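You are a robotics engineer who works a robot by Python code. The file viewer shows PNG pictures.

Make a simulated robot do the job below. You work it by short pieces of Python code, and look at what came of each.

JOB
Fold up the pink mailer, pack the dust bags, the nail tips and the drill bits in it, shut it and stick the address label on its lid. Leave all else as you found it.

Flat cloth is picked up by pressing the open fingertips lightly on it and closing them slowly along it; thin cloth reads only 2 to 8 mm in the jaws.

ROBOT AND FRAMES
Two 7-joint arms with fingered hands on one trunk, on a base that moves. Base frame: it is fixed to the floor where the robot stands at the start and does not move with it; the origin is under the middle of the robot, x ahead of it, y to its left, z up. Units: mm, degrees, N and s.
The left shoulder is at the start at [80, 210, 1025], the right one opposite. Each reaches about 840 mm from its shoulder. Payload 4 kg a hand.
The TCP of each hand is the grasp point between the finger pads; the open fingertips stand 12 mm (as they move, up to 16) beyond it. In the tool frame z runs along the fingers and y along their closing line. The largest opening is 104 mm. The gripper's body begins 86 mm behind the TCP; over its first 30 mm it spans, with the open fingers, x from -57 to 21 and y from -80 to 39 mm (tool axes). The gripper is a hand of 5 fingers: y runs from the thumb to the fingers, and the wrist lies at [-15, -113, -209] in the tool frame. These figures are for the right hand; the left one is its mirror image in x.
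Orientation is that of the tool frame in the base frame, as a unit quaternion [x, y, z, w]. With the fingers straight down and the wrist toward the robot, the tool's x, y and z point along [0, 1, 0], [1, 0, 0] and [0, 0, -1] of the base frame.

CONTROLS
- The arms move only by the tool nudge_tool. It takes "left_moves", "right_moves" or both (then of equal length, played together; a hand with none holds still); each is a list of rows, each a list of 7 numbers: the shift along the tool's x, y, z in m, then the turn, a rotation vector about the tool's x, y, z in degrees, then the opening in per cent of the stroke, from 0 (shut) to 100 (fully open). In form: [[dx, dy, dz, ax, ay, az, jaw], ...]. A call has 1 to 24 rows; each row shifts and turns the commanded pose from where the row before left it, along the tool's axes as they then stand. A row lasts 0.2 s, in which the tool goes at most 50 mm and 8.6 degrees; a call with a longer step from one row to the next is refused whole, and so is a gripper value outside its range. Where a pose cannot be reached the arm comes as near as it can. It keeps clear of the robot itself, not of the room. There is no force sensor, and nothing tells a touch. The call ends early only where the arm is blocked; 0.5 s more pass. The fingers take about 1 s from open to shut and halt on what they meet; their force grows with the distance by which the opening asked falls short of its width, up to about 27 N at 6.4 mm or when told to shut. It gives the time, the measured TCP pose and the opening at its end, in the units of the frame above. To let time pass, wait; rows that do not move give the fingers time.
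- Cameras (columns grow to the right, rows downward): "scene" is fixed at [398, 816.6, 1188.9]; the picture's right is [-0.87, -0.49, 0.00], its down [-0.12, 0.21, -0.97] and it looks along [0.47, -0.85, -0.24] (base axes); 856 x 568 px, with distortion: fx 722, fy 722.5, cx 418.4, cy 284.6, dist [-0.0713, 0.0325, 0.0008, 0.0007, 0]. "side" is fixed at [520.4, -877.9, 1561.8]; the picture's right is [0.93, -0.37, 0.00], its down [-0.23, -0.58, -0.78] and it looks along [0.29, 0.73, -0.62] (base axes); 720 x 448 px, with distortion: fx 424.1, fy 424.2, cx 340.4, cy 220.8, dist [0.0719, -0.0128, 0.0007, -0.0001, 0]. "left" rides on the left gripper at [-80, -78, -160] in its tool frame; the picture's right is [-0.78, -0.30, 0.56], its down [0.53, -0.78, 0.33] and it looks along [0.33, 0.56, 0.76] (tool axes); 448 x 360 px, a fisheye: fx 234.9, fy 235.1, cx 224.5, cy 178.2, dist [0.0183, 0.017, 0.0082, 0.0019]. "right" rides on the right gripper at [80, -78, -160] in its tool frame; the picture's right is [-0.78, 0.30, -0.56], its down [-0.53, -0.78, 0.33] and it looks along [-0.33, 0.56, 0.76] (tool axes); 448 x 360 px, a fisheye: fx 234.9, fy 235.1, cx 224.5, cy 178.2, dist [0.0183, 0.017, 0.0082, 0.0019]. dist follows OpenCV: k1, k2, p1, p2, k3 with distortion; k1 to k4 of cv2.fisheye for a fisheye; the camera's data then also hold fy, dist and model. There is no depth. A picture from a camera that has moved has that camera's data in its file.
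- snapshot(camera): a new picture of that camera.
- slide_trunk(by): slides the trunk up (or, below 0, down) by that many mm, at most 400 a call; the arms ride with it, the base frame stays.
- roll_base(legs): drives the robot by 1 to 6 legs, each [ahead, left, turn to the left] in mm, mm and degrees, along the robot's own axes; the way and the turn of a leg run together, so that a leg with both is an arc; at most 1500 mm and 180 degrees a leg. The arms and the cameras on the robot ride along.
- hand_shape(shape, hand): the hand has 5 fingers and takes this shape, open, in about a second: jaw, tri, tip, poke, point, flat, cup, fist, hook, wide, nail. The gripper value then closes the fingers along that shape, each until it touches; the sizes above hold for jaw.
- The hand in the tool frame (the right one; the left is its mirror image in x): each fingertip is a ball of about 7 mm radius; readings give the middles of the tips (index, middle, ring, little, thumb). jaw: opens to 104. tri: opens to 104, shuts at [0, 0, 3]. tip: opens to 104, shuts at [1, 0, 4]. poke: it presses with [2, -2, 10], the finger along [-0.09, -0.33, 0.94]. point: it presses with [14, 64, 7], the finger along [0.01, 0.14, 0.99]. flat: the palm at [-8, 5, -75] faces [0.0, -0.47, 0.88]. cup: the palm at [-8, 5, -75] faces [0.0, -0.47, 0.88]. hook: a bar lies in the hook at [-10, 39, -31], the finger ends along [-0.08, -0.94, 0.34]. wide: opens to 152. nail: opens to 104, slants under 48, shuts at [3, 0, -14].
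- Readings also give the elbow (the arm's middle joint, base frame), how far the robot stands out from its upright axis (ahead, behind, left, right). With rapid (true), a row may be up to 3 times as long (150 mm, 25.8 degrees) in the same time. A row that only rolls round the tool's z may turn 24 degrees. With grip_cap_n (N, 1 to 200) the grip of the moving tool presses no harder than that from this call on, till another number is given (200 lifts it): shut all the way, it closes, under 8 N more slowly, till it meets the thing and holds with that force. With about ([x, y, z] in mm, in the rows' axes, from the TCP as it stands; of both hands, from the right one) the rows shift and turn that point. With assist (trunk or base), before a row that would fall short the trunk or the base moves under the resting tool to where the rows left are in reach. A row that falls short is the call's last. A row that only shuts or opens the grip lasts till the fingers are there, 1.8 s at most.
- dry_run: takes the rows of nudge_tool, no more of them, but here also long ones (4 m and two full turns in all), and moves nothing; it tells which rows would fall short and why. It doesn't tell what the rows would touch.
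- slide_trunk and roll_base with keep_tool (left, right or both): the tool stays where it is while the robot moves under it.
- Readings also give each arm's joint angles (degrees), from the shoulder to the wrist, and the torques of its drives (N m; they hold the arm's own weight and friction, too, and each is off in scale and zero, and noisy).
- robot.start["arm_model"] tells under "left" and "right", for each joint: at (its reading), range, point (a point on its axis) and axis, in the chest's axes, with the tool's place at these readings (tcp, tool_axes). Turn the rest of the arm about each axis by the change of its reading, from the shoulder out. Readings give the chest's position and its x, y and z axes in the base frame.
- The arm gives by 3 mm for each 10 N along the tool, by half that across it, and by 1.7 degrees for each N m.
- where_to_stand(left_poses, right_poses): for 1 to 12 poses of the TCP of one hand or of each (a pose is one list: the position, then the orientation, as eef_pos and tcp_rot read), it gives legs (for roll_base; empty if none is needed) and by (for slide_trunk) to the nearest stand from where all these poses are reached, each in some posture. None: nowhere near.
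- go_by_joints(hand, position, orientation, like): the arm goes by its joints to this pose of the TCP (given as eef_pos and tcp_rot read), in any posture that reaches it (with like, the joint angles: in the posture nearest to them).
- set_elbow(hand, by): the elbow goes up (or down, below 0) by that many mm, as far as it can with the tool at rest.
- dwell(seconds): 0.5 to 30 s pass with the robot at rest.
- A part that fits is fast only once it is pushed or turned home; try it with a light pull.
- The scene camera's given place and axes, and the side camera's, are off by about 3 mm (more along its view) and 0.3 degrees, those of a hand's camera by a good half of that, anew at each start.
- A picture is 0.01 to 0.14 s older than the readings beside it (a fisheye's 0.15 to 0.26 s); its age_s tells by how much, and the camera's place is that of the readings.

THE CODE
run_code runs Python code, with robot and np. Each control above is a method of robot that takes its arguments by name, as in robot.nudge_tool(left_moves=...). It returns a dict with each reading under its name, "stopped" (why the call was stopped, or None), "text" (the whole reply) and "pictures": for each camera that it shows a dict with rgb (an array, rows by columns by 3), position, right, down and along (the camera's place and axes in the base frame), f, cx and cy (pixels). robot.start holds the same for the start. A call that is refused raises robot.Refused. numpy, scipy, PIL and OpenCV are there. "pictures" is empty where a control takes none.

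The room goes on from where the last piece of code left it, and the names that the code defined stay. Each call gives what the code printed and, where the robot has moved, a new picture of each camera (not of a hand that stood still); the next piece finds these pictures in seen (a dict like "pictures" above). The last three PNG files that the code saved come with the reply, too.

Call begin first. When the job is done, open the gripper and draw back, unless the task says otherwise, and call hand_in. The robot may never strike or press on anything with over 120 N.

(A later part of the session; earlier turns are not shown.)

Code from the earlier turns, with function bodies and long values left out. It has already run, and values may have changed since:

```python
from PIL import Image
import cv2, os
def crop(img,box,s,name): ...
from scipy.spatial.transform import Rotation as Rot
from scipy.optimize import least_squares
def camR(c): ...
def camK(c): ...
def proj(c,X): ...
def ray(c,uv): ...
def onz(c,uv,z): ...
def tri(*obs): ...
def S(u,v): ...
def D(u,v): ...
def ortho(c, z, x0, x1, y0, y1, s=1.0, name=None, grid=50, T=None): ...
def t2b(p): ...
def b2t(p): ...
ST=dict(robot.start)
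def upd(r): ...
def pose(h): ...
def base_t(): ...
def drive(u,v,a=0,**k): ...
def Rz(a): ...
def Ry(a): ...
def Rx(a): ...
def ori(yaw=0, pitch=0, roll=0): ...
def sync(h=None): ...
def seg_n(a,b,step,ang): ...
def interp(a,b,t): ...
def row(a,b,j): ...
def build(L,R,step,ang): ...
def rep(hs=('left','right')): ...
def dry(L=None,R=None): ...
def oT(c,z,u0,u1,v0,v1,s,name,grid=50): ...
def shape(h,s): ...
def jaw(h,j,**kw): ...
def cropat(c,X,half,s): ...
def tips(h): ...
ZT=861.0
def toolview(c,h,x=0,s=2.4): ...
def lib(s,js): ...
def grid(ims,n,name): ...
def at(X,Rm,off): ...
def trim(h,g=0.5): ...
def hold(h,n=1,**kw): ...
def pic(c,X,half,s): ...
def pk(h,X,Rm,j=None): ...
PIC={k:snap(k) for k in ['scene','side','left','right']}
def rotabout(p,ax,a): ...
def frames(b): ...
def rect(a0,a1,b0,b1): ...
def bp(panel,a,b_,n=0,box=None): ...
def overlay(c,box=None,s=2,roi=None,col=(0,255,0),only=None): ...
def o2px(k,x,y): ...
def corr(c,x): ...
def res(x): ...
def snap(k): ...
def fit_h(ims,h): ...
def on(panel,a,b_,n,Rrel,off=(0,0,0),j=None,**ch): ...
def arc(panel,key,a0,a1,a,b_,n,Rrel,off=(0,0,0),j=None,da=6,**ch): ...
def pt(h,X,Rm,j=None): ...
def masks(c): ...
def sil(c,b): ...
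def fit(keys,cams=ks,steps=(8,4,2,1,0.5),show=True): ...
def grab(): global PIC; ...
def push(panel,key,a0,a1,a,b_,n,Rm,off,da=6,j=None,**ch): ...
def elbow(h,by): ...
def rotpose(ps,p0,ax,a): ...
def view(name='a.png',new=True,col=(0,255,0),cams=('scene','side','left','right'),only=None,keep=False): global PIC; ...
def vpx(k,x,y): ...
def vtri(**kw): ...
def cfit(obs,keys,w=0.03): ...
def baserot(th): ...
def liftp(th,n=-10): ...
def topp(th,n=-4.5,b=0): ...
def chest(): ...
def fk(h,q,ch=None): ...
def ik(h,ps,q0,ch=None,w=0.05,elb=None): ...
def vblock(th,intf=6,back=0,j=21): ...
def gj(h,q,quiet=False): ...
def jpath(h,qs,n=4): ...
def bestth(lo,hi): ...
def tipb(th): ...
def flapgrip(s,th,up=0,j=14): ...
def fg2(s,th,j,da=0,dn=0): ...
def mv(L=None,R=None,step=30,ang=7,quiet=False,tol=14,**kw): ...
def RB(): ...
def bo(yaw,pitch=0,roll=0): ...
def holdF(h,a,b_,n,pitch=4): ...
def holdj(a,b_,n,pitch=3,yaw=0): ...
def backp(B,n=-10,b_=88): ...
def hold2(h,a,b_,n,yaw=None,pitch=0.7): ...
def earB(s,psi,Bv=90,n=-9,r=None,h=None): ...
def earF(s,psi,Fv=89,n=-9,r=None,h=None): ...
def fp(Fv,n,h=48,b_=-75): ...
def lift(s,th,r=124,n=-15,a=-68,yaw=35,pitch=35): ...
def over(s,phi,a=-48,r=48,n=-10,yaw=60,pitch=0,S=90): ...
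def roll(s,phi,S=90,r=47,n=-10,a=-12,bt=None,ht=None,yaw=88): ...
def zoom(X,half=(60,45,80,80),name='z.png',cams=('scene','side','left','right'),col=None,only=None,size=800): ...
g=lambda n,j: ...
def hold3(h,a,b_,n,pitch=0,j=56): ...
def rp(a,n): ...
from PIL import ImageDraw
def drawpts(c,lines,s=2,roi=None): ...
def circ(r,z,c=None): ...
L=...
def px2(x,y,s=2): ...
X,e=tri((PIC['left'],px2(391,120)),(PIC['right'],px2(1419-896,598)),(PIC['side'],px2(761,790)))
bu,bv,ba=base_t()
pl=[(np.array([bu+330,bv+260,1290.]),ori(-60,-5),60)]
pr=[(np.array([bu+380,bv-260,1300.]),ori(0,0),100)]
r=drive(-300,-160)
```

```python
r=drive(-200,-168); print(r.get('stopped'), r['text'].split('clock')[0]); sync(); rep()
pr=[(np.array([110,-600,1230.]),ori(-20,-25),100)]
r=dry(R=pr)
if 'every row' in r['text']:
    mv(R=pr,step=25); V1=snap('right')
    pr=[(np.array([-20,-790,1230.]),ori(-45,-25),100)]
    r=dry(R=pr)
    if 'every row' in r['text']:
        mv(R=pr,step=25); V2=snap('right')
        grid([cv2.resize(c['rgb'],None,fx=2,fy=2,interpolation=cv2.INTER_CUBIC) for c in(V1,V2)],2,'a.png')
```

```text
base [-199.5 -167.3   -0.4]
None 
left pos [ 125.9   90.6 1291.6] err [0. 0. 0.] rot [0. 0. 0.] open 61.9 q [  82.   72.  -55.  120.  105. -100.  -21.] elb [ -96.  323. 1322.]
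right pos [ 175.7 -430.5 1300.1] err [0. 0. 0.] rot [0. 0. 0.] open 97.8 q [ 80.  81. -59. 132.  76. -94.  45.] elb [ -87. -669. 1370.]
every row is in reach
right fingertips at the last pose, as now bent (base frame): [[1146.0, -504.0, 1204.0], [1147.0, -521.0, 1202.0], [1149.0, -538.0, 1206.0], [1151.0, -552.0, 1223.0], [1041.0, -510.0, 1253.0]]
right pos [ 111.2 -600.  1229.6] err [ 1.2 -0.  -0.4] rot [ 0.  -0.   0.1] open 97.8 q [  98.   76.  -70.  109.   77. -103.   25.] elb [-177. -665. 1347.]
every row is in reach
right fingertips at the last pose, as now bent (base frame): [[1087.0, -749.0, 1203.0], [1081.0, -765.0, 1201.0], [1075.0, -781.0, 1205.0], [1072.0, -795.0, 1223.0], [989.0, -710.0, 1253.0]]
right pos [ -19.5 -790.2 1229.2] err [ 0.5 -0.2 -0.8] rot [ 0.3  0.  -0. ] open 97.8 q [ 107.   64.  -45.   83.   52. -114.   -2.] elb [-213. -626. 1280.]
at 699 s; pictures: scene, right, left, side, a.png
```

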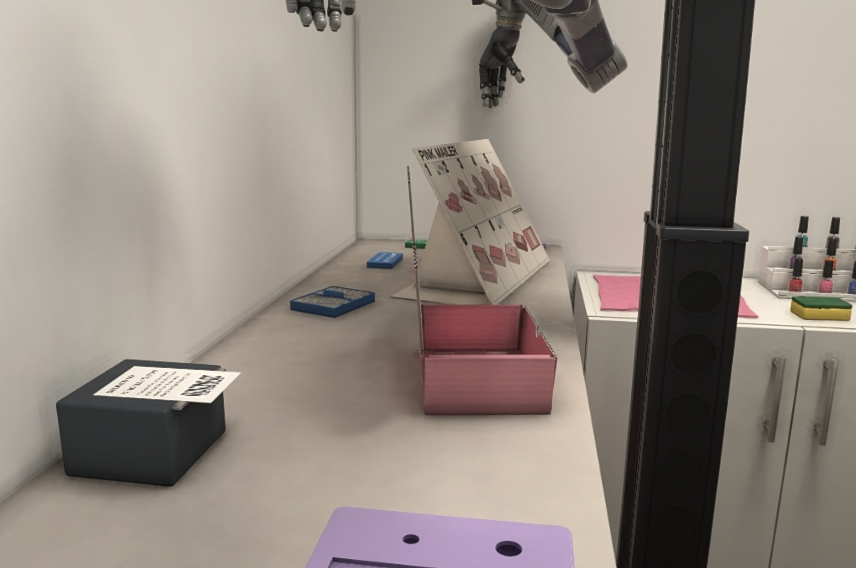

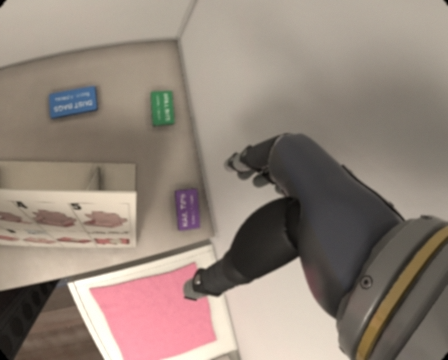

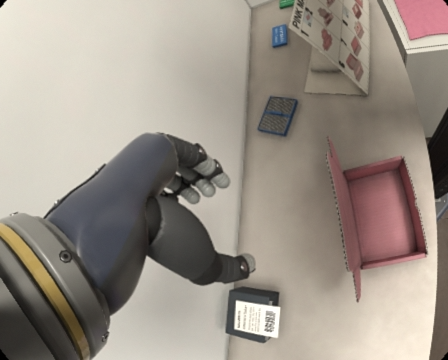

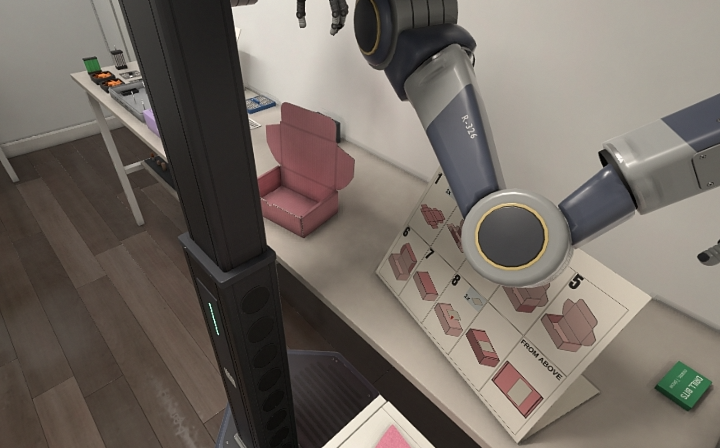

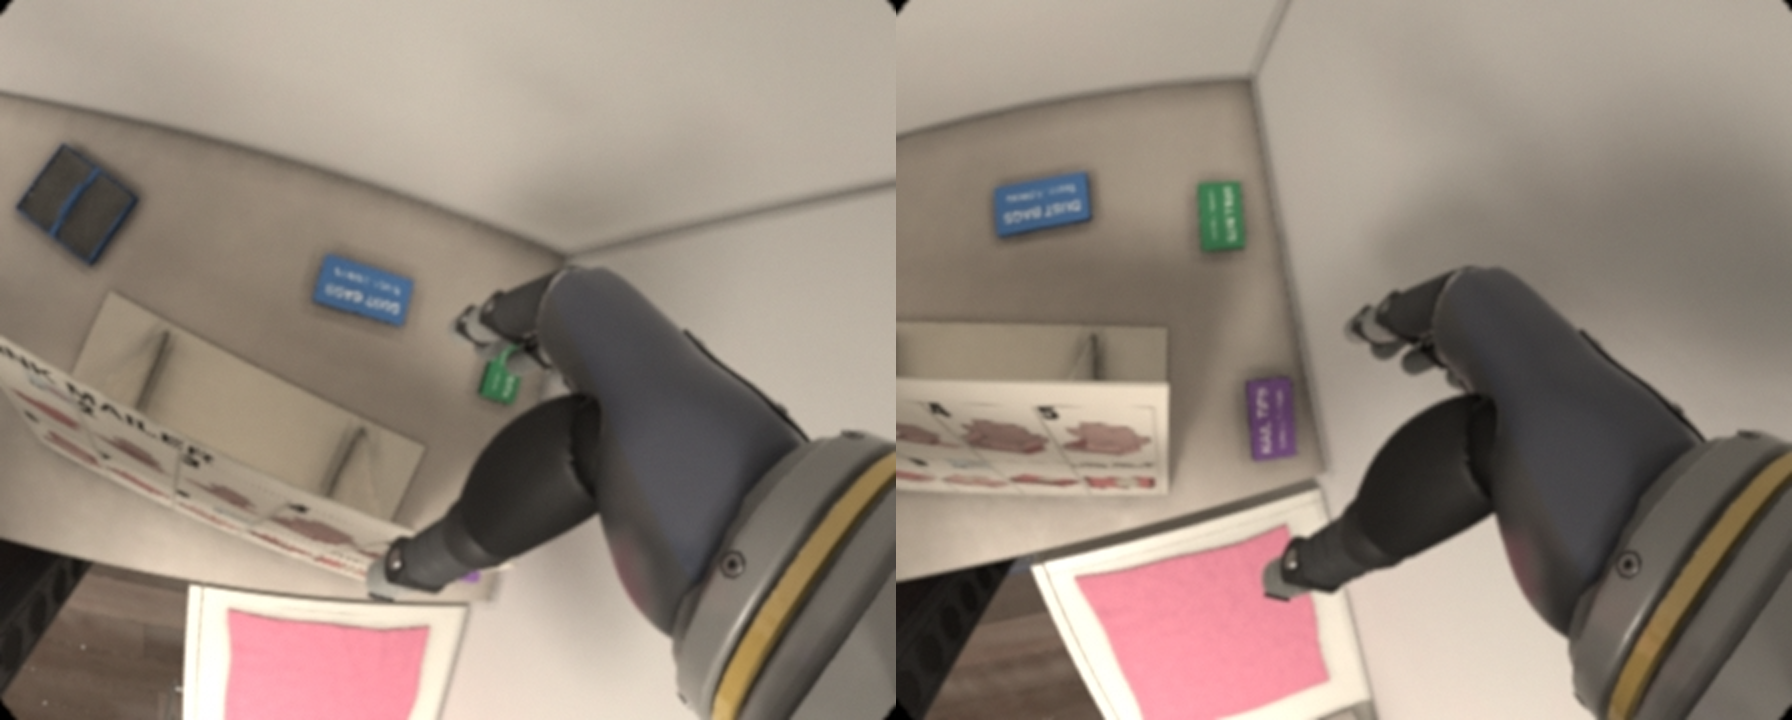

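```python
mv(R=[(np.array([-20,-740,1240.]),ori(-30,-25),100)],step=25); V3=snap('right')
S1=snap('scene'); S2=snap('side')
X,e=tri((V1,px2(568,257)),(V2,px2(1252-896,78)),(S1,np.array([357,238.]))); print('corner',b2t(X),e)
print([b2t(onz(V2,px2(x-896,y),861)).round() for x,y in [(1252,78),(1290,280),(1325,468)]])
def ort(c,z,u0,u1,v0,v1,s):
    oT(c,z,u0,u1,v0,v1,s,'tmp.png'); return np.array(Image.open('tmp.png').convert('RGB'))
grid([ort(c,880,-200,350,-950,-500,1.6) for c in (V1,V2,V3)],3,'a.png')
import os; os.remove('tmp.png')
```

```text
['right hand out of reach, approached as far as the arm can: row 1 (row 1: joint 1, 6 at its end (1 is at the shoulder); short by 9.0 mm and 2.0 degrees)']
right pos [ -16.8 -781.4 1232.3] err [  3.2 -41.4  -7.7] rot [  0.1   0.2 -12.1] open 97.8 q [ 107.   63.  -44.   85.   52. -115.   -4.] elb [-212. -626. 1276.]
Traceback (most recent call last):
  File "code109", line 1, in <module>
    mv(R=[(np.array([-20,-740,1240.]),ori(-30,-25),100)],step=25); V3=snap('right')
    ~~^^^^^^^^^^^^^^^^^^^^^^^^^^^^^^^^^^^^^^^^^^^^^^^^^^^^^^^^^^^
  File "code60", line 13, in mv
    raise RuntimeError('stopped or short')
RuntimeError: stopped or short
at 701 s; pictures: scene, right, side
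```

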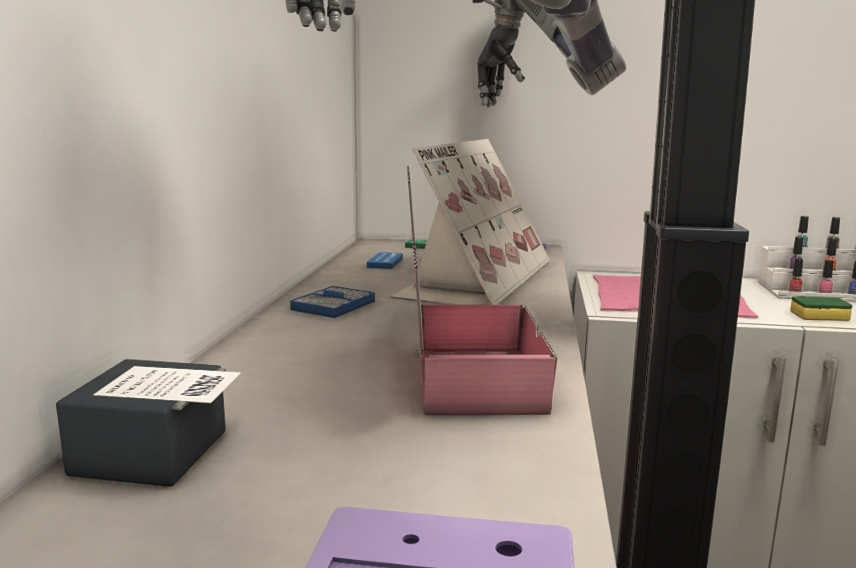

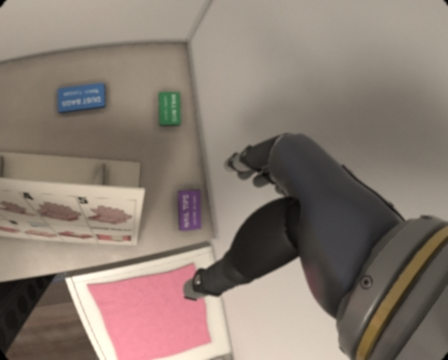

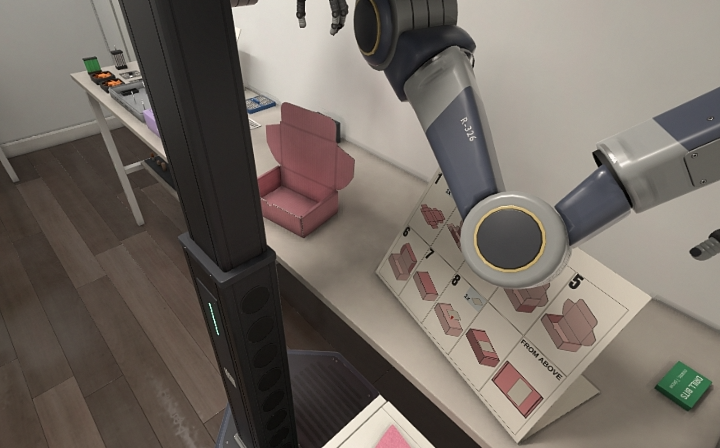

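```python
V3=snap('right'); S1=snap('scene'); S2=snap('side')
X,e=tri((V1,px2(568,257)),(V2,px2(1252-896,78)),(S1,np.array([357,238.]))); print('corner',b2t(X),e)
print([b2t(onz(V2,px2(x-896,y),861)).round() for x,y in [(1252,78),(1290,280),(1325,468)]])
def ort(c,z,u0,u1,v0,v1,s):
    oT(c,z,u0,u1,v0,v1,s,'tmp.png'); a=np.array(Image.open('tmp.png').convert('RGB')); os.remove('tmp.png'); return a
grid([ort(c,880,-200,350,-950,-500,1.9) for c in (V1,V2)],2,'a.png')
```

```text
corner [ 350.8 -897.8  864.6] [1.2, 1.2, 0.8]
[array([ 354., -900.,  861.]), array([  80., -900.,  861.]), array([-158., -893.,  861.])]
at 703 s; pictures: a.png
```

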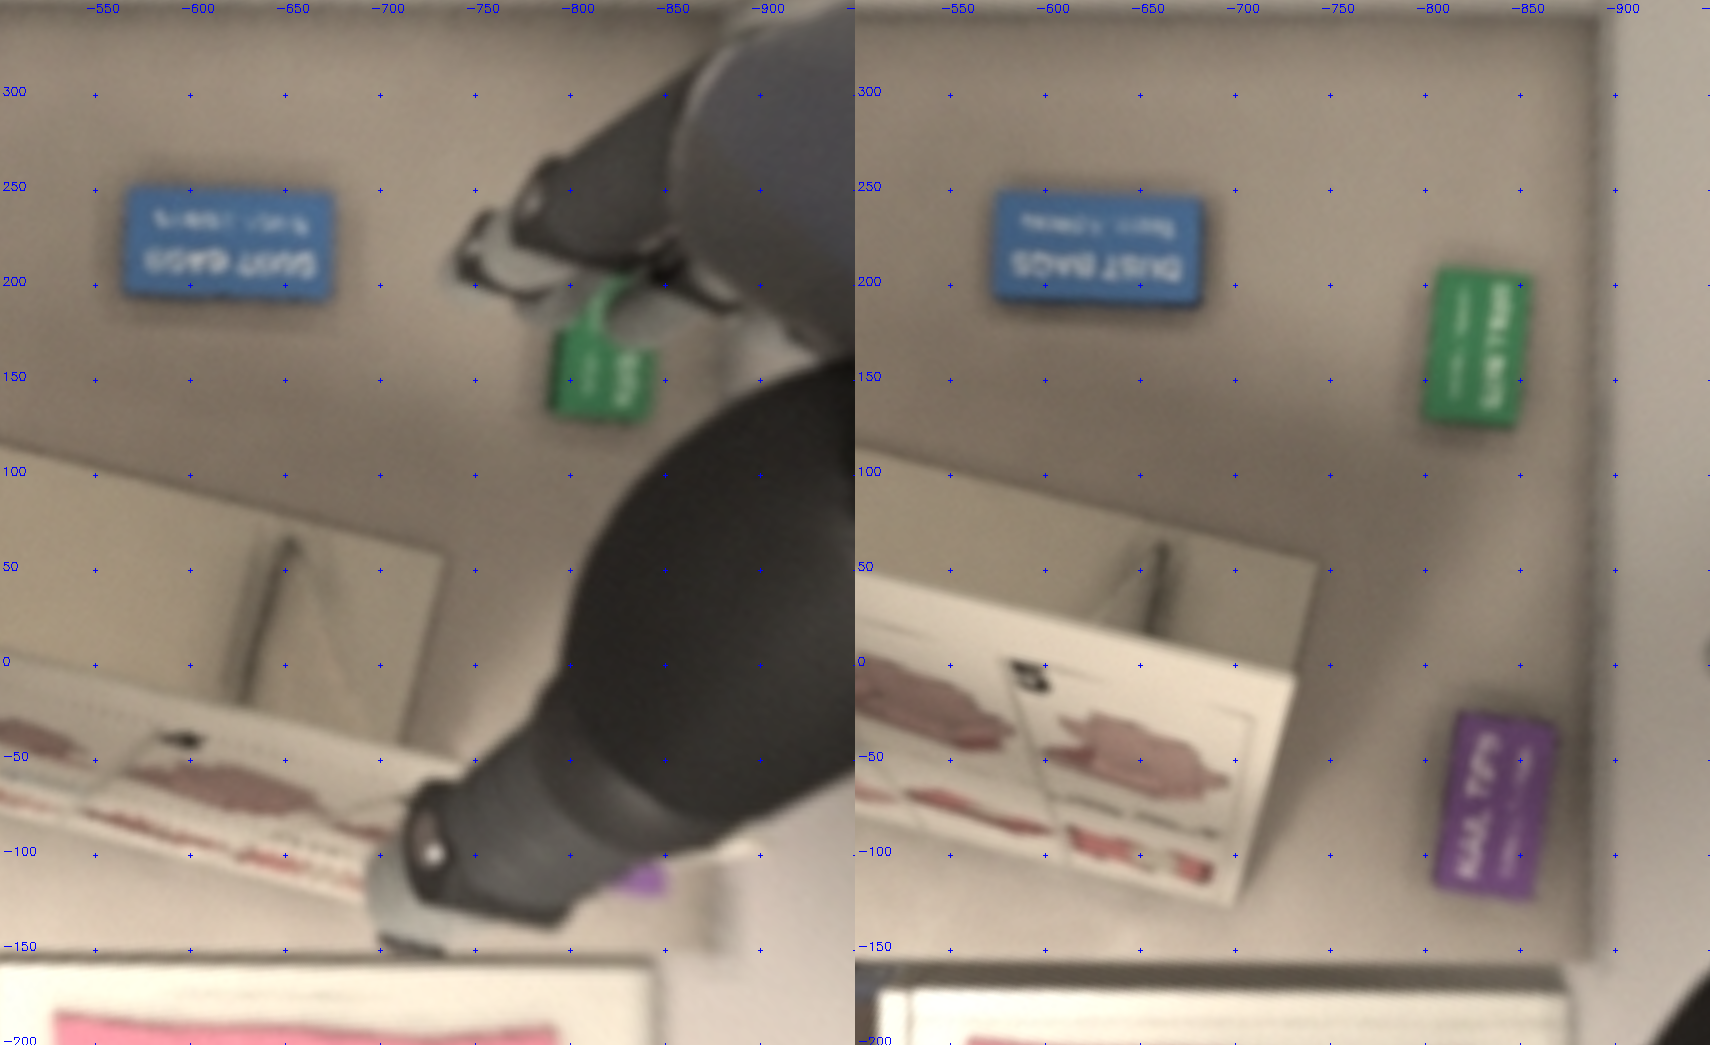

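```python
def boxsil(c,x,ss=4,roi=None):
    u,v,yaw,Lx,Ly,H=x; Rm=Rz(yaw)
    pts=np.array([[u,v,ZT]+Rm@np.array([sx*Lx/2,sy*Ly/2,z]) for sx in(-1,1) for sy in(-1,1) for z in(0,H)])
    uv=proj(c,np.array([t2b(p) for p in pts])); x0,y0,w,h=roi
    m=np.zeros((h*ss,w*ss),np.uint8); cv2.fillConvexPoly(m,cv2.convexHull((((uv-[x0,y0]+.5)*ss-.5)*16).astype(np.int32)),255,cv2.LINE_8,4)
    return cv2.resize(m,(w,h),interpolation=cv2.INTER_AREA)/255.
def colmask(rgb,kind):
    r,g,b=[rgb[...,i].astype(float) for i in range(3)]
    t={'blue':(b-r)/(b+r+20)+0.10,'green':(g-r)/(g+r+20)+0.04,'purple':(b-g)/(b+g+20)+0.06}[kind]
    return t
def packfit(kind,x0,cams,thr,free=range(6)):
    data=[]
    for c in cams:
        uv=proj(c,t2b([x0[0],x0[1],870]))[0]; d=np.linalg.norm(np.array(c['position'])-t2b([x0[0],x0[1],870])); hf=int(c['f']*95/d)+3
        xa,ya=max(0,int(uv[0])-hf),max(0,int(uv[1])-hf); im=c['rgb'][ya:int(uv[1])+hf,xa:int(uv[0])+hf]
        m=(colmask(im,kind)>thr).astype(np.uint8); n,lab,st,_=cv2.connectedComponentsWithStats(m); k=1+np.argmax(st[1:,4])
        ys,xs=np.nonzero(lab==k); mm=np.zeros(m.shape,np.uint8); cv2.fillConvexPoly(mm,cv2.convexHull(np.c_[xs,ys].astype(np.int32)),1)
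        data.append((c,(xa,ya,m.shape[1],m.shape[0]),cv2.GaussianBlur(mm.astype(float),(0,0),1)))
    free=list(free); x0=np.array(x0,float)
    def res(y):
        x=x0.copy(); x[free]=y
        return np.concatenate([(cv2.GaussianBlur(boxsil(c,x,roi=roi),(0,0),1)-m).ravel() for c,roi,m in data])
    def jac(y): return np.array([(res(y+e)-res(y-e))/2 for e in np.eye(len(y))]).T
    s=least_squares(res,x0[free],jac=jac,max_nfev=30); x=x0.copy(); x[free]=s.x; return x.round(1)
PB=packfit('blue',[221,-622,-2,60,110,18],[V1,V2,V3,S1],0.2); print('blue',PB)
PG=packfit('green',[167,-825,-6,84,50,15],[V2,V3,S2],0.14); print('green',PG)
PP=packfit('purple',[-74,-838,-8,93,53,18],[V2,V3],0.14,free=range(5)); print('purple',PP)
grid([cropat(S1,[221,-622,870],30,10),cropat(S2,[167,-825,870],40,7.5),cropat(S1,[-74,-838,870],20,15)],3,'a.png')
```

```text
blue [ 223.4 -624.7   -1.9   56.   108.9   12.1]
green [ 169.9 -831.1   -5.6   81.2   51.4    8.9]
purple [ -75.5 -837.9   -8.8   91.2   49.7   18. ]
at 703 s; pictures: a.png
```

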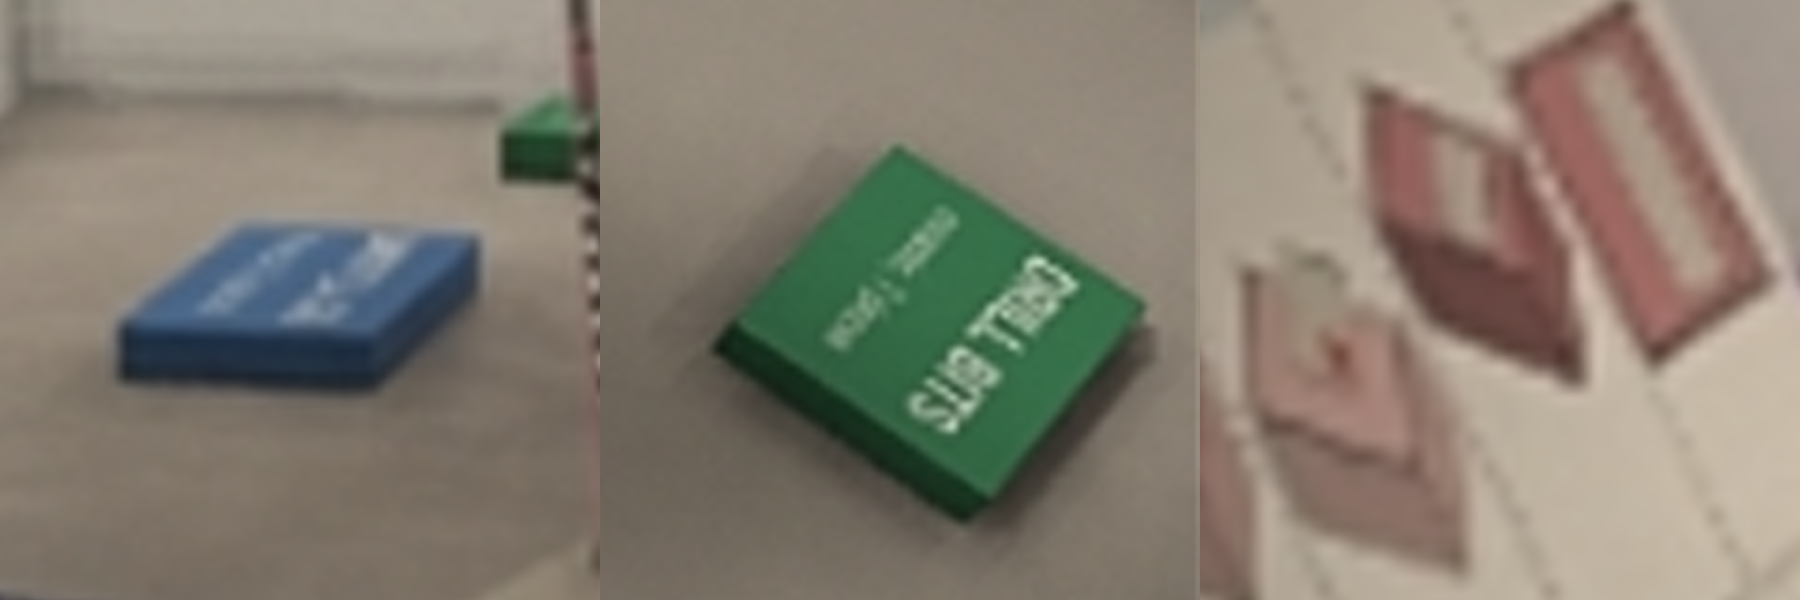

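```python
CARD=np.array([[-32,-287,862],[-135,-696,862],[7,-729,1125],[109,-323,1126.]])
CP=np.array([CARD[0]+(CARD[1]-CARD[0])*s+(CARD[3]-CARD[0])*t for s in np.linspace(0,1,40) for t in np.linspace(0,1,30)])
def segd(a,b,Pn):
    t=np.clip((Pn-a)@(b-a)/max(1e-6,(b-a)@(b-a)),0,1); return np.linalg.norm(Pn-a-t[:,None]*(b-a),axis=1).min()
def clear(h,q):
    p,Rm,J=fk(h,q); sg=1 if h=='right' else -1; T=lambda x,y,z:p+Rm@np.array([sg*x,y,z])
    caps={'upper':(J[1],J[3],58),'elbow':(J[3],J[3],78),'fore':(J[3],J[5],50),'wrist':(J[5],J[6],55),'hand':(J[6],T(-15,0,-80),42),'cam':(T(80,-78,-160),T(20,-78,-160),25),'thumb':(T(0,-50,-80),T(0,-58,0),20)}
    o={k:segd(a,b,CP)-r for k,(a,b,r) in caps.items()}; k=min(o,key=o.get)
    w={k2:min(min(a[1],b[1])+897,345-max(a[0],b[0]))-r for k2,(a,b,r) in caps.items()}; k2=min(w,key=w.get)
    return ('card',k,round(o[k]),'wall',k2,round(w[k2]),'elb',J[3].round())
def qn(h): return np.array(ST[h+'_joint angles'],float)
GB=(np.array([223.4,-620.7,873.]),ori(-2,0),76)
for e in (1250,1320,1400):
    q,err=ik('right',GB,np.array([45,90,-110,80,80,-50,20.]),elb=e,w=0.005); print(q.round(),round(err,1),clear('right',q))
pr=[(np.array([120,-700,1230.]),ori(-35,-15),76),(np.array([215,-622,1180.]),ori(-2,0),76)]
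r=dry(R=pr)
if 'every row' in r['text']:
    mv(R=pr,step=25); elbow('right',130); print(clear('right',qn('right')))
```

```text
[  90.   53. -117.   65.   69.  -17.  -11.] 0.0 ('card', 'fore', -43, 'wall', 'hand', 80, 'elb', array([-140., -624., 1250.]))
[  78.   66. -138.   65.   29.   -3.   56.] 0.0 ('card', 'fore', -16, 'wall', 'hand', 80, 'elb', array([ -79., -656., 1315.]))
[  72.   70. -147.   65.  -65.   -6.  161.] 0.2 ('card', 'fore', -5, 'wall', 'hand', 80, 'elb', array([ -43., -657., 1340.]))
every row is in reach
right fingertips at the last pose, as now bent (base frame): [[1252.0, -473.0, 1177.0], [1259.0, -488.0, 1177.0], [1265.0, -504.0, 1181.0], [1264.0, -519.0, 1198.0], [1144.0, -514.0, 1178.0]]
right pos [ 214.4 -622.9 1180. ] err [-0.6 -0.9 -0. ] rot [ 0.1 -0.5  0.1] open 77.3 q [ 88.  44. -52. 104.  52. -89. -12.] elb [-131. -580. 1202.]
right pos [ 214.3 -623.4 1180.1] err [-0.7 -1.4  0.1] rot [-0.1 -0.2 -0.1] open 77.3 q [101.  72. -84. 104.  72. -63.   2.] elb [-195. -653. 1333.]
('card', 'thumb', 109, 'wall', 'hand', 93, 'elb', array([-198., -654., 1332.]))
at 710 s; pictures: scene, right, side
```

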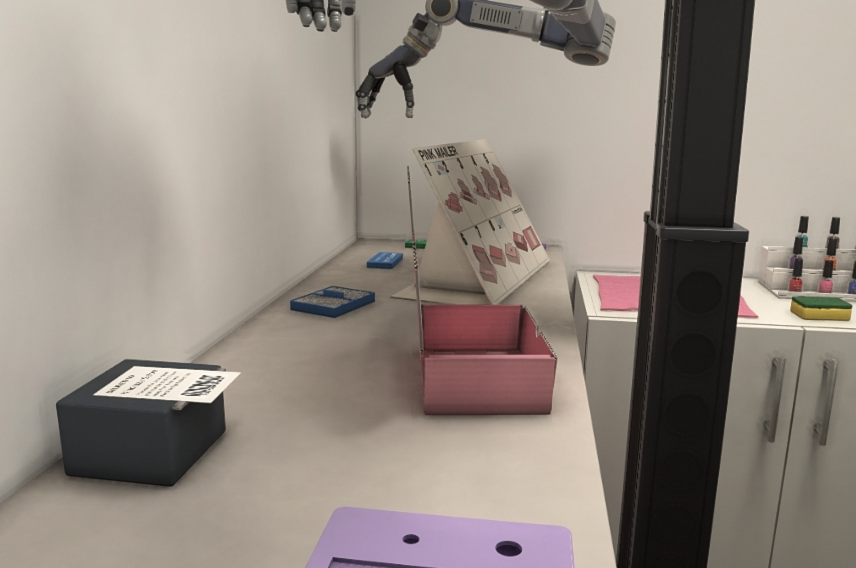

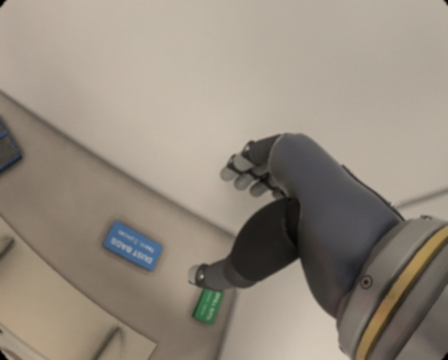

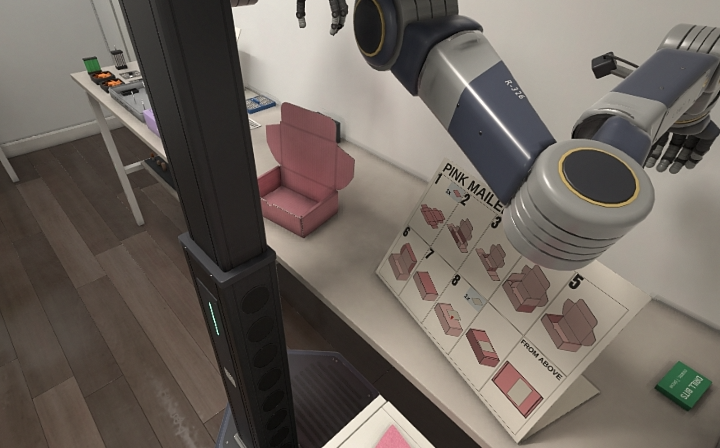

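```python
def chx(u,v,a,z): return (np.array([u,v,z],float)+Rz(a)@np.array([6,3,0]),Rz(a))
def clr(h,q,ch=None,full=False):
    p,Rm,J=fk(h,q,ch); sg=1 if h=='right' else -1; T=lambda x,y,z:p+Rm@np.array([sg*x,y,z])
    caps={'upper':(J[1],J[3],58),'elbow':(J[3],J[3],78),'fore':(J[3],J[5],50),'wrist':(J[5],J[6],55),'hand':(J[6],T(-15,0,-80),42),'cam':(T(80,-78,-160),T(20,-78,-160),25),'thumb':(T(0,-50,-80),T(0,-58,0),20)}
    o={'card '+k:segd(a,b,CP)-r for k,(a,b,r) in caps.items()}
    o.update({'wall '+k:min(min(a[1],b[1])+897,345-max(a[0],b[0]))-r for k,(a,b,r) in caps.items() if k not in('hand','thumb')})
    k=min(o,key=o.get); return round(o[k]),k,J[3].round()
GS={'blue0':(np.array([223.4,-620.7,873.]),ori(-2,0)),'blue90':(np.array([227,-624.7,873.]),ori(-92,0)),'green90':(np.array([174,-831,873.]),ori(-96,0)),'green0':(np.array([170,-824,873.]),ori(-5,0,-8)),'purple':(np.array([-75,-827,873.]),ori(-4,0,-8))}
for nm,ps in GS.items():
    out=[]
    for (u,a) in ((-200,0),(-125,0),(-135,10),(-155,20),(-300,0),(-230,-25)):
        for z in (1300,1360,1420):
            ch=chx(u,-178,a,z); row=[]
            for e in (z-200,z-120,z-50):
                q,err=ik('right',ps,np.array([75,65,-110,70,60,-40,0.]),ch=ch,elb=e,w=0.004)
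                if err<1: row.append((clr('right',q,ch),q.round()))
            if row: b=max(row,key=lambda x:x[0][0]); out.append((b[0][0],(u,a,z),b[0][1:],b[1],[x[0][0] for x in row]))
    out.sort(key=lambda x:-x[0]); print(nm)
    for o in out[:5]: print('  ',o)
```

```text
blue0
   (-4, (-200, 0, 1420), ('card fore', array([ -43., -666., 1339.])), array([  73.,   71., -147.,   68.,  -52.,   -7.,  148.]), [-46, -22, -4])
   (-7, (-125, 0, 1420), ('card fore', array([ -53., -673., 1332.])), array([  90.,   70., -147.,   77.,  -52.,   -7.,  133.]), [-38, -22, -7])
   (-8, (-135, 10, 1420), ('card fore', array([ -55., -653., 1333.])), array([ 105.,   70., -147.,   76.,   94.,    5.,  -18.]), [-11, -11, -8])
   (-11, (-135, 10, 1300), ('card fore', array([ -65., -664., 1324.])), array([ 107.,   92., -145.,   98.,  154.,    4.,  -67.]), [-11, -11, -11])
   (-11, (-135, 10, 1360), ('card fore', array([ -64., -663., 1325.])), array([ 107.,   80., -146.,   88.,  138.,    4.,  -58.]), [-11, -11, -11])
blue90
   (11, (-230, -25, 1420), ('wall cam', array([  12., -512., 1303.])), array([  -4.,   64., -147.,   23.,   89.,  -55.,  120.]), [-18, 10, 11])
   (10, (-200, 0, 1300), ('wall cam', array([  11., -653., 1250.])), array([  61.,   78., -124.,   85.,   48.,  -79.,  135.]), [-45, -26, 10])
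   (10, (-200, 0, 1360), ('wall cam', array([  -6., -638., 1240.])), array([  63.,   64., -120.,   75.,   36.,  -78.,  131.]), [-46, 10, 10])
   (10, (-200, 0, 1420), ('wall cam', array([  36., -615., 1300.])), array([  53.,   64., -132.,   63.,   44.,  -66.,  138.]), [-9, 10, 10])
   (10, (-125, 0, 1300), ('wall cam', array([  27., -674., 1250.])), array([  74.,   78., -129.,   99.,   40.,  -81.,  140.]), [-44, -23, 10])
green90
   (58, (-125, 0, 1420), ('wall cam', array([  17., -668., 1336.])), array([  76.,   71., -147.,   53.,   49.,  -40.,  125.]), [-16, 33, 58])
   (58, (-135, 10, 1420), ('wall cam', array([  21., -654., 1335.])), array([  90.,   70., -147.,   52.,   47.,  -37.,  122.]), [-15, 33, 58])
   (58, (-155, 20, 1420), ('card fore', array([  27., -630., 1332.])), array([ 101.,   70., -147.,   48.,   50.,  -34.,  117.]), [39, 40, 58])
   (50, (-200, 0, 1420), ('card fore', array([   6., -642., 1323.])), array([  62.,   68., -147.,   38.,   66.,  -40.,  115.]), [-16, 33, 50])
   (46, (-155, 20, 1300), ('card fore', array([  -2., -645., 1316.])), array([ 107.,   90., -144.,   71.,   56.,  -41.,  114.]), [46, 46, 46])
green0
   (-12, (-200, 0, 1360), ('card fore', array([-116., -679., 1295.])), array([  87.,   75., -136.,   49.,  164.,  -18.,  -85.]), [-39, -22, -12])
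   (-12, (-230, -25, 1300), ('card fore', array([-165., -687., 1249.])), array([  47.,   78., -126.,   42.,  135.,  -23.,  -49.]), [-36, -14, -12])
   (-13, (-125, 0, 1360), ('card fore', array([-106., -673., 1300.])), array([ 100.,   76., -136.,   57.,  164.,  -19.,  -94.]), [-26, -26, -13])
   (-15, (-200, 0, 1300), ('card fore', array([-160., -679., 1250.])), array([  95.,   78., -122.,   60.,  125.,  -23.,  -55.]), [-41, -21, -15])
   (-15, (-125, 0, 1420), ('card fore', array([ -90., -658., 1302.])), array([  97.,   64., -132.,   43.,  164.,  -23., -101.]), [-45, -17, -15])
purple
   (26, (-300, 0, 1420), ('wall wrist', array([-312., -646., 1304.])), array([ 107.,   65., -132.,   45.,  164.,  -28., -109.]), [26, 26, 26])
   (26, (-230, -25, 1300), ('wall wrist', array([-382., -577., 1100.])), array([ 99.,  49., -82.,  72.,  75., -56., -61.]), [26, 26, 26])
   (26, (-230, -25, 1360), ('wall wrist', array([-374., -583., 1160.])), array([ 96.,  48., -89.,  62.,  83., -46., -69.]), [26, 26, 26])
   (26, (-230, -25, 1420), ('wall wrist', array([-354., -596., 1220.])), array([ 90.,  48., -95.,  49.,  99., -38., -82.]), [26, 26, 26])
at 710 s; pictures: none, as the robot has not moved
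```

```python
def clr2(h,q,ch=None):
    p,Rm,J=fk(h,q,ch); sg=1 if h=='right' else -1; T=lambda x,y,z:p+Rm@np.array([sg*x,y,z])
    caps={'upper':(J[1],J[3],58),'elbow':(J[3],J[3],78),'fore':(J[3],J[5],50),'wrist':(J[5],J[6],55),'hand':(J[6],T(-15,0,-80),42),'cam':(T(85,-82,-168),T(20,-78,-160),22),'thumb':(T(0,-50,-80),T(0,-58,0),20)}
    o={k:segd(a,b,CP)-r for k,(a,b,r) in caps.items()}; k=min(o,key=o.get)
    w={k2:min(min(a[1],b[1])+897,345-max(a[0],b[0]))-r for k2,(a,b,r) in caps.items() if k2 not in('thumb',)}; k2=min(w,key=w.get)
    return round(o[k]),k,round(w[k2]),k2,J[3].round().tolist()
GB=(np.array([221,-624.7,873.]),ori(-89,0))
for nm,ps in (('blue',GB),('green',GS['green90'])):
    for ch,t in ((None,'now'),(chx(-150,-175,0,1440),'in')):
        for e in (1220,1260,1300,1340):
            q,err=ik('right',ps,np.array([55,64,-132,63,44,-66,130.]),ch=ch,elb=e,w=0.004); print(nm,t,q.round(),round(err,1),clr2('right',q,ch))
pr=[(np.array([190,-622,1190.]),ori(-45,0),76),(np.array([200,-625,1180.]),ori(-89,0),76)]
dry(R=pr)
```

```text
blue now [  66.   46. -106.   62.   14.  -73.  117.] 0.0 (-16, 'fore', 18, 'cam', [-52.0, -586.0, 1220.0])
blue now [  62.   55. -119.   62.   27.  -70.  127.] 0.0 (12, 'fore', 18, 'cam', [-19.0, -607.0, 1260.0])
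blue now [  55.   63. -132.   62.   40.  -64.  136.] 0.0 (38, 'fore', 18, 'cam', [22.0, -610.0, 1300.0])
blue now [  45.   70. -147.   62.   55.  -56.  145.] 0.0 (60, 'fore', 18, 'cam', [71.0, -591.0, 1340.0])
blue in [  81.   41. -114.   70.    6.  -73.  118.] 0.0 (-16, 'fore', 18, 'cam', [-52.0, -587.0, 1220.0])
blue in [  73.   51. -124.   70.   19.  -71.  129.] 0.0 (14, 'fore', 18, 'cam', [-14.0, -618.0, 1260.0])
blue in [  65.   59. -135.   70.   30.  -66.  140.] 0.0 (44, 'fore', 18, 'cam', [33.0, -629.0, 1300.0])
blue in [  55.   67. -147.   70.   42.  -59.  151.] 0.0 (67, 'fore', 18, 'cam', [87.0, -620.0, 1337.0])
green now [ 69.  47. -79.  33.  12. -51.  90.] 0.0 (-15, 'fore', 26, 'hand', [-64.0, -590.0, 1220.0])
green now [  69.   55. -106.   33.   34.  -48.   99.] 0.0 (8, 'fore', 26, 'hand', [-51.0, -619.0, 1260.0])
green now [  64.   63. -132.   33.   56.  -43.  107.] 0.0 (34, 'fore', 26, 'hand', [-18.0, -630.0, 1300.0])
green now [  60.   66. -147.   33.   70.  -38.  111.] 0.1 (47, 'fore', 26, 'hand', [7.0, -627.0, 1318.0])
green in [ 84.  43. -85.  43.   8. -51.  89.] 0.0 (-15, 'fore', 26, 'hand', [-63.0, -588.0, 1220.0])
green in [  82.   52. -107.   43.   24.  -49.  101.] 0.0 (8, 'fore', 26, 'hand', [-53.0, -623.0, 1260.0])
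green in [  77.   60. -127.   43.   39.  -44.  111.] 0.0 (33, 'fore', 26, 'hand', [-24.0, -645.0, 1300.0])
green in [  70.   66. -147.   43.   55.  -38.  120.] 0.0 (57, 'fore', 26, 'hand', [19.0, -650.0, 1333.0])
Traceback (most recent call last):
  File "code114", line 13, in <module>
    dry(R=pr)
    ~~~^^^^^^
  File "code6", line 58, in dry
    hs,rows,ps=build(L,R,1e4,170)
               ~~~~~^^^^^^^^^^^^^
  File "code6", line 39, in build
    rows[h].append(row(a,b,j)); ps[h].append((b,j)); a=b
                   ~~~^^^^^^^
TypeError: 'list' object is not callable
at 710 s; pictures: none, as the robot has not moved
```

```python
def row(a,b,j):
    return [float(x) for x in np.r_[a[1].T@(b[0]-a[0])/1000, np.degrees(Rot.from_matrix(a[1].T@b[1]).as_rotvec()), j]]
def pred(h,ps):
    q0=qn(h); _,_,J=fk(h,q0); q,err=ik(h,ps,q0,w=0.05); return clr2(h,q),round(err,1)
sync('right')
pr=[(np.array([190,-622,1190.]),ori(-45,0),76),(np.array([205,-625,1170.]),ori(-89,0),76)]
r=dry(R=pr)
if 'every row' in r['text']:
    mv(R=pr,step=25); shape('right','wide'); elbow('right',150); print(clr2('right',qn('right')))
    for z in (1110,1050,1000):
        ps=(np.array([215,-625,float(z)]),ori(-89,0),88); c,_=pred('right',ps); print('pred',c)
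        if c[0]<30: break
        mv(R=[ps],step=20); print(clr2('right',qn('right')))
    print(ST['right_fingertips'])
```

```text
every row is in reach
right fingertips at the last pose, as now bent (base frame): [[1214.0, -541.0, 1166.0], [1198.0, -548.0, 1166.0], [1183.0, -555.0, 1170.0], [1169.0, -561.0, 1185.0], [1175.0, -457.0, 1167.0]]
right pos [ 204.9 -623.9 1169.2] err [-0.1  1.1 -0.8] rot [ 0.   0.1 -0. ] open 77.3 q [  76.   71.  -85.  104.   37. -112.  105.] elb [ -72. -658. 1329.]
right wide 149.9 [[5.7, 81.7, -14.0], [-10.8, 81.0, -12.1], [-28.3, 79.3, -13.2], [-43.9, 71.6, -31.0], [0.1, -82.6, -13.4]]
right pos [ 205.2 -623.4 1169.1] err [ 0.2  1.6 -0.9] rot [0.  0.1 0.1] open 151.9 q [  73.   98. -107.  104.   62.  -91.  123.] elb [ -53. -666. 1476.]
(135, 'thumb', 37, 'cam', [-53.0, -667.0, 1476.0])
pred (132, 'hand', 24, 'cam', [-32.0, -665.0, 1438.0])
right pos [ 214.1 -623.5 1110.1] err [-0.9  1.5  0.1] rot [0.1 0.1 0.2] open 135.8 q [  70.   91. -113.   99.   55.  -88.  126.] elb [ -34. -664. 1434.]
(131, 'hand', 27, 'cam', [-36.0, -667.0, 1437.0])
pred (108, 'wrist', 24, 'cam', [-22.0, -662.0, 1399.0])
right pos [ 215.8 -623.2 1050.8] err [0.8 1.8 0.8] rot [0.  0.1 0.2] open 133.4 q [  68.   85. -119.   94.   49.  -83.  129.] elb [ -24. -659. 1402.]
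(108, 'wrist', 25, 'cam', [-23.0, -661.0, 1399.0])
pred (91, 'wrist', 24, 'cam', [-14.0, -654.0, 1368.0])
right pos [ 215.3 -624.8  999.8] err [ 0.3  0.2 -0.2] rot [0.  0.1 0.2] open 133.4 q [  66.   79. -123.   89.   45.  -79.  131.] elb [ -17. -655. 1365.]
(89, 'wrist', 27, 'cam', [-17.0, -655.0, 1366.0])
[[5.9, 73.2, -6.0], [-11.4, 73.0, -6.4], [-27.9, 75.2, -8.5], [-42.9, 68.7, -28.2], [-0.2, -73.4, -7.0]]
at 719 s; pictures: scene, right, side
```

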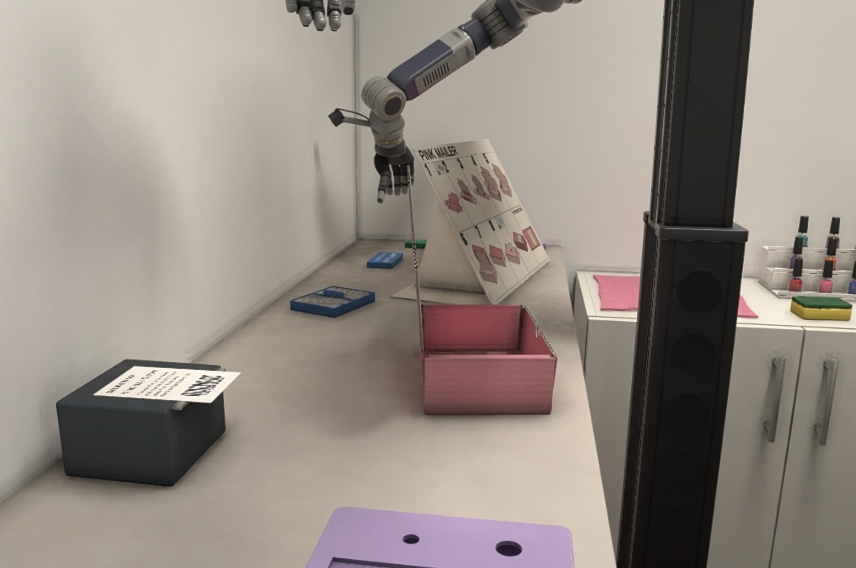

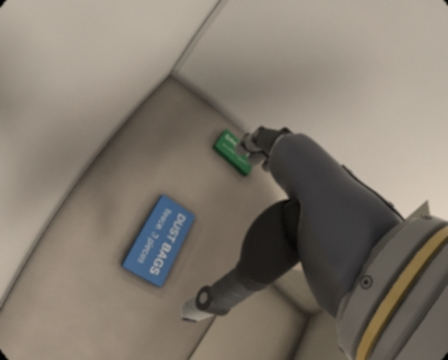

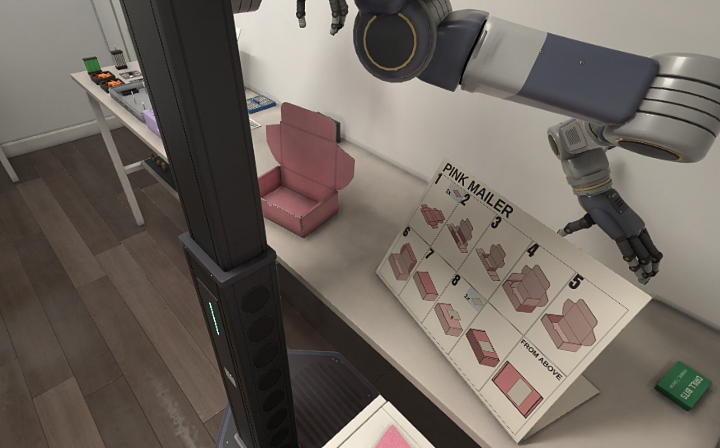

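```python
elbow('right',60)
mv(R=[(np.array([220,-625,925.]),ori(-90,0),88)],step=20); print(clr2('right',qn('right')))
for j in (72,76,82):
    jaw('right',j); print(j,ST['right_opening'],ST['right_fingertips'])
V4=snap('right')
PB=packfit('blue',[223,-624,-2,56,109,12],[V4],0.2,free=range(5)); print(PB)
print(tips('right'))
Image.fromarray(cv2.resize(V4['rgb'],None,fx=2,fy=2,interpolation=cv2.INTER_CUBIC)).save('a.png')
```

```text
right pos [ 213.9 -625.  1000.2] err [-1.1  0.   0.2] rot [0.  0.  0.1] open 133.4 q [  57.   90. -136.   89.   57.  -69.  140.] elb [  31. -638. 1425.]
right pos [ 221.  -624.8  924.4] err [ 1.   0.2 -0.6] rot [ 0.3 -0.2  0.2] open 133.4 q [  60.   69. -128.   74.   41.  -71.  135.] elb [   7. -629. 1327.]
(61, 'fore', 19, 'cam', [7.0, -634.0, 1327.0])
72 106.3 [[6.5, 56.8, 2.9], [-10.6, 60.1, 1.6], [-28.4, 63.0, -1.6], [-43.2, 58.3, -21.0], [0.0, -55.2, 2.2]]
76 114.2 [[5.8, 64.4, 0.0], [-10.2, 65.2, 1.6], [-27.7, 64.3, -2.6], [-43.2, 62.3, -23.1], [-0.4, -65.9, -1.1]]
82 124.9 [[6.6, 68.9, -2.8], [-10.9, 69.7, -1.8], [-28.4, 69.0, -6.5], [-42.5, 66.7, -26.6], [-0.7, -69.7, -3.6]]
[ 218.6 -624.9   -2.3   56.6  110.4   12. ]
[[ 227.6 -693.7  926.8]
 [ 210.1 -694.6  925.7]
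 [ 192.6 -694.   930.3]
 [ 178.4 -691.8  950.3]
 [ 219.9 -555.2  928.3]]
at 724 s; pictures: scene, right, side, a.png
```

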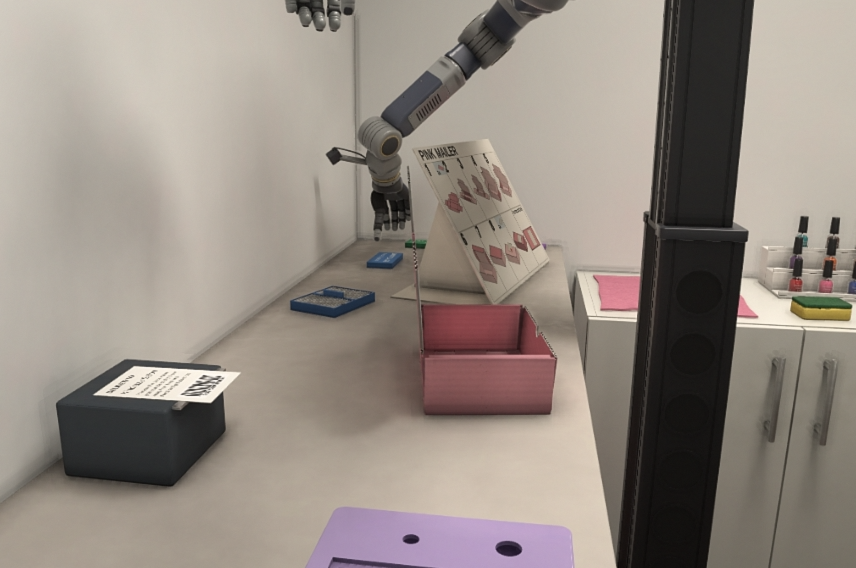

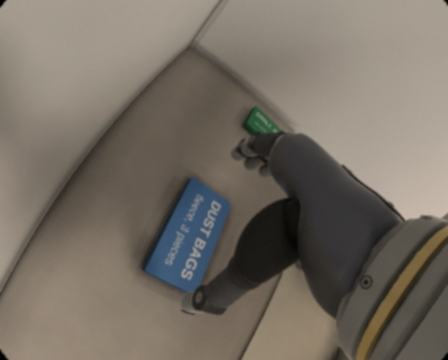

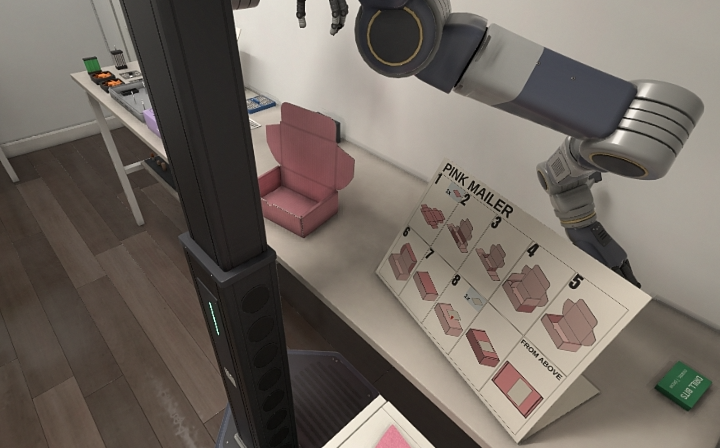

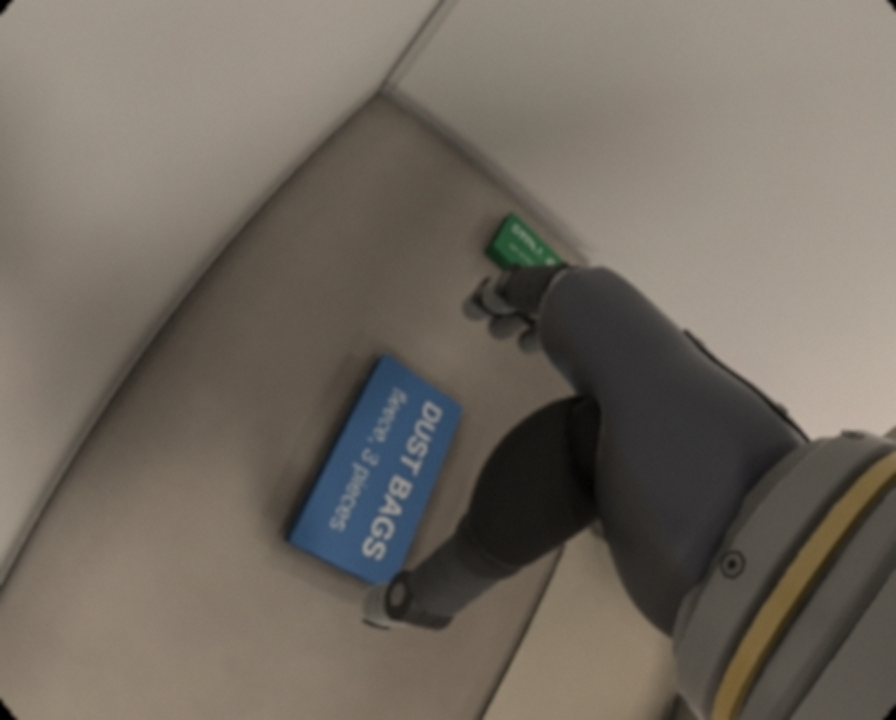

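```python
elbow('right',60); sync('right')
ps=(np.array([220,-625,870.]),ori(-91,0),82); print(pred('right',ps))
mv(R=[(np.array([220,-625,895.]),ori(-91,0),82)],step=15); print(clr2('right',qn('right')))
if clr2('right',qn('right'))[0]>42:
    mv(R=[ps],step=8); print(clr2('right',qn('right')),tips('right')[[0,1,4]])
    mv(R=[(None,None,78),(None,None,74),(None,None,70)],quiet=True,grip_cap_n=10); jaw('right',0); rep(['right']); print(tips('right')[[0,1,2,4]])
    mv(R=[(np.array([218,-625,905.]),ori(-91,0),0)],step=8)
    Image.fromarray(np.hstack([cv2.resize(snap('right')['rgb'],None,fx=2,fy=2,interpolation=cv2.INTER_CUBIC),cropat(snap('scene'),[220,-625,890],45,8)])).save('a.png')
```

```text
right pos [ 220.5 -623.7  923.3] err [ 0.5  1.3 -1.7] rot [ 0.3 -0.3  0.2] open 125.4 q [  50.   79. -144.   74.   55.  -61.  145.] elb [  59. -611. 1379.]
((59, 'fore', 17, 'cam', [67.0, -594.0, 1332.0]), np.float64(0.0))
right pos [ 221.1 -626.1  897.1] err [ 1.1 -1.1  2.1] rot [-0.6  0.5 -0.2] open 125.4 q [  52.   72. -139.   68.   51.  -64.  142.] elb [  47. -612. 1343.]
(66, 'fore', 15, 'cam', [50.0, -614.0, 1340.0])
right pos [ 220.1 -627.4  871.4] err [ 0.1 -2.4  1.4] rot [-0.5  0.4 -0.2] open 125.4 q [  54.   64. -134.   63.   44.  -65.  138.] elb [  36. -607. 1304.]
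(42, 'fore', 18, 'cam', [30.0, -609.0, 1305.0]) [[ 225.3 -696.4  874.8]
 [ 207.7 -696.8  873.9]
 [ 220.9 -557.6  874.4]]
right pos [ 220.2 -627.3  871.3] err [ 0.2 -2.3  1.3] rot [-0.5  0.3 -0.3] open 110.1 q [  54.   64. -134.   63.   44.  -65.  138.] elb [  31. -608. 1306.]
[[ 224.6 -689.2  870.9]
 [ 208.1 -687.6  868.9]
 [ 191.2 -686.4  871.9]
 [ 221.6 -567.5  869.6]]
right pos [ 217.1 -627.4  907.1] err [-0.9 -2.4  2.1] rot [-0.5  0.3 -0.3] open 110.2 q [  60.   66. -127.   71.   39.  -72.  134.] elb [   5. -626. 1305.]
at 731 s; pictures: scene, right, side, a.png
```

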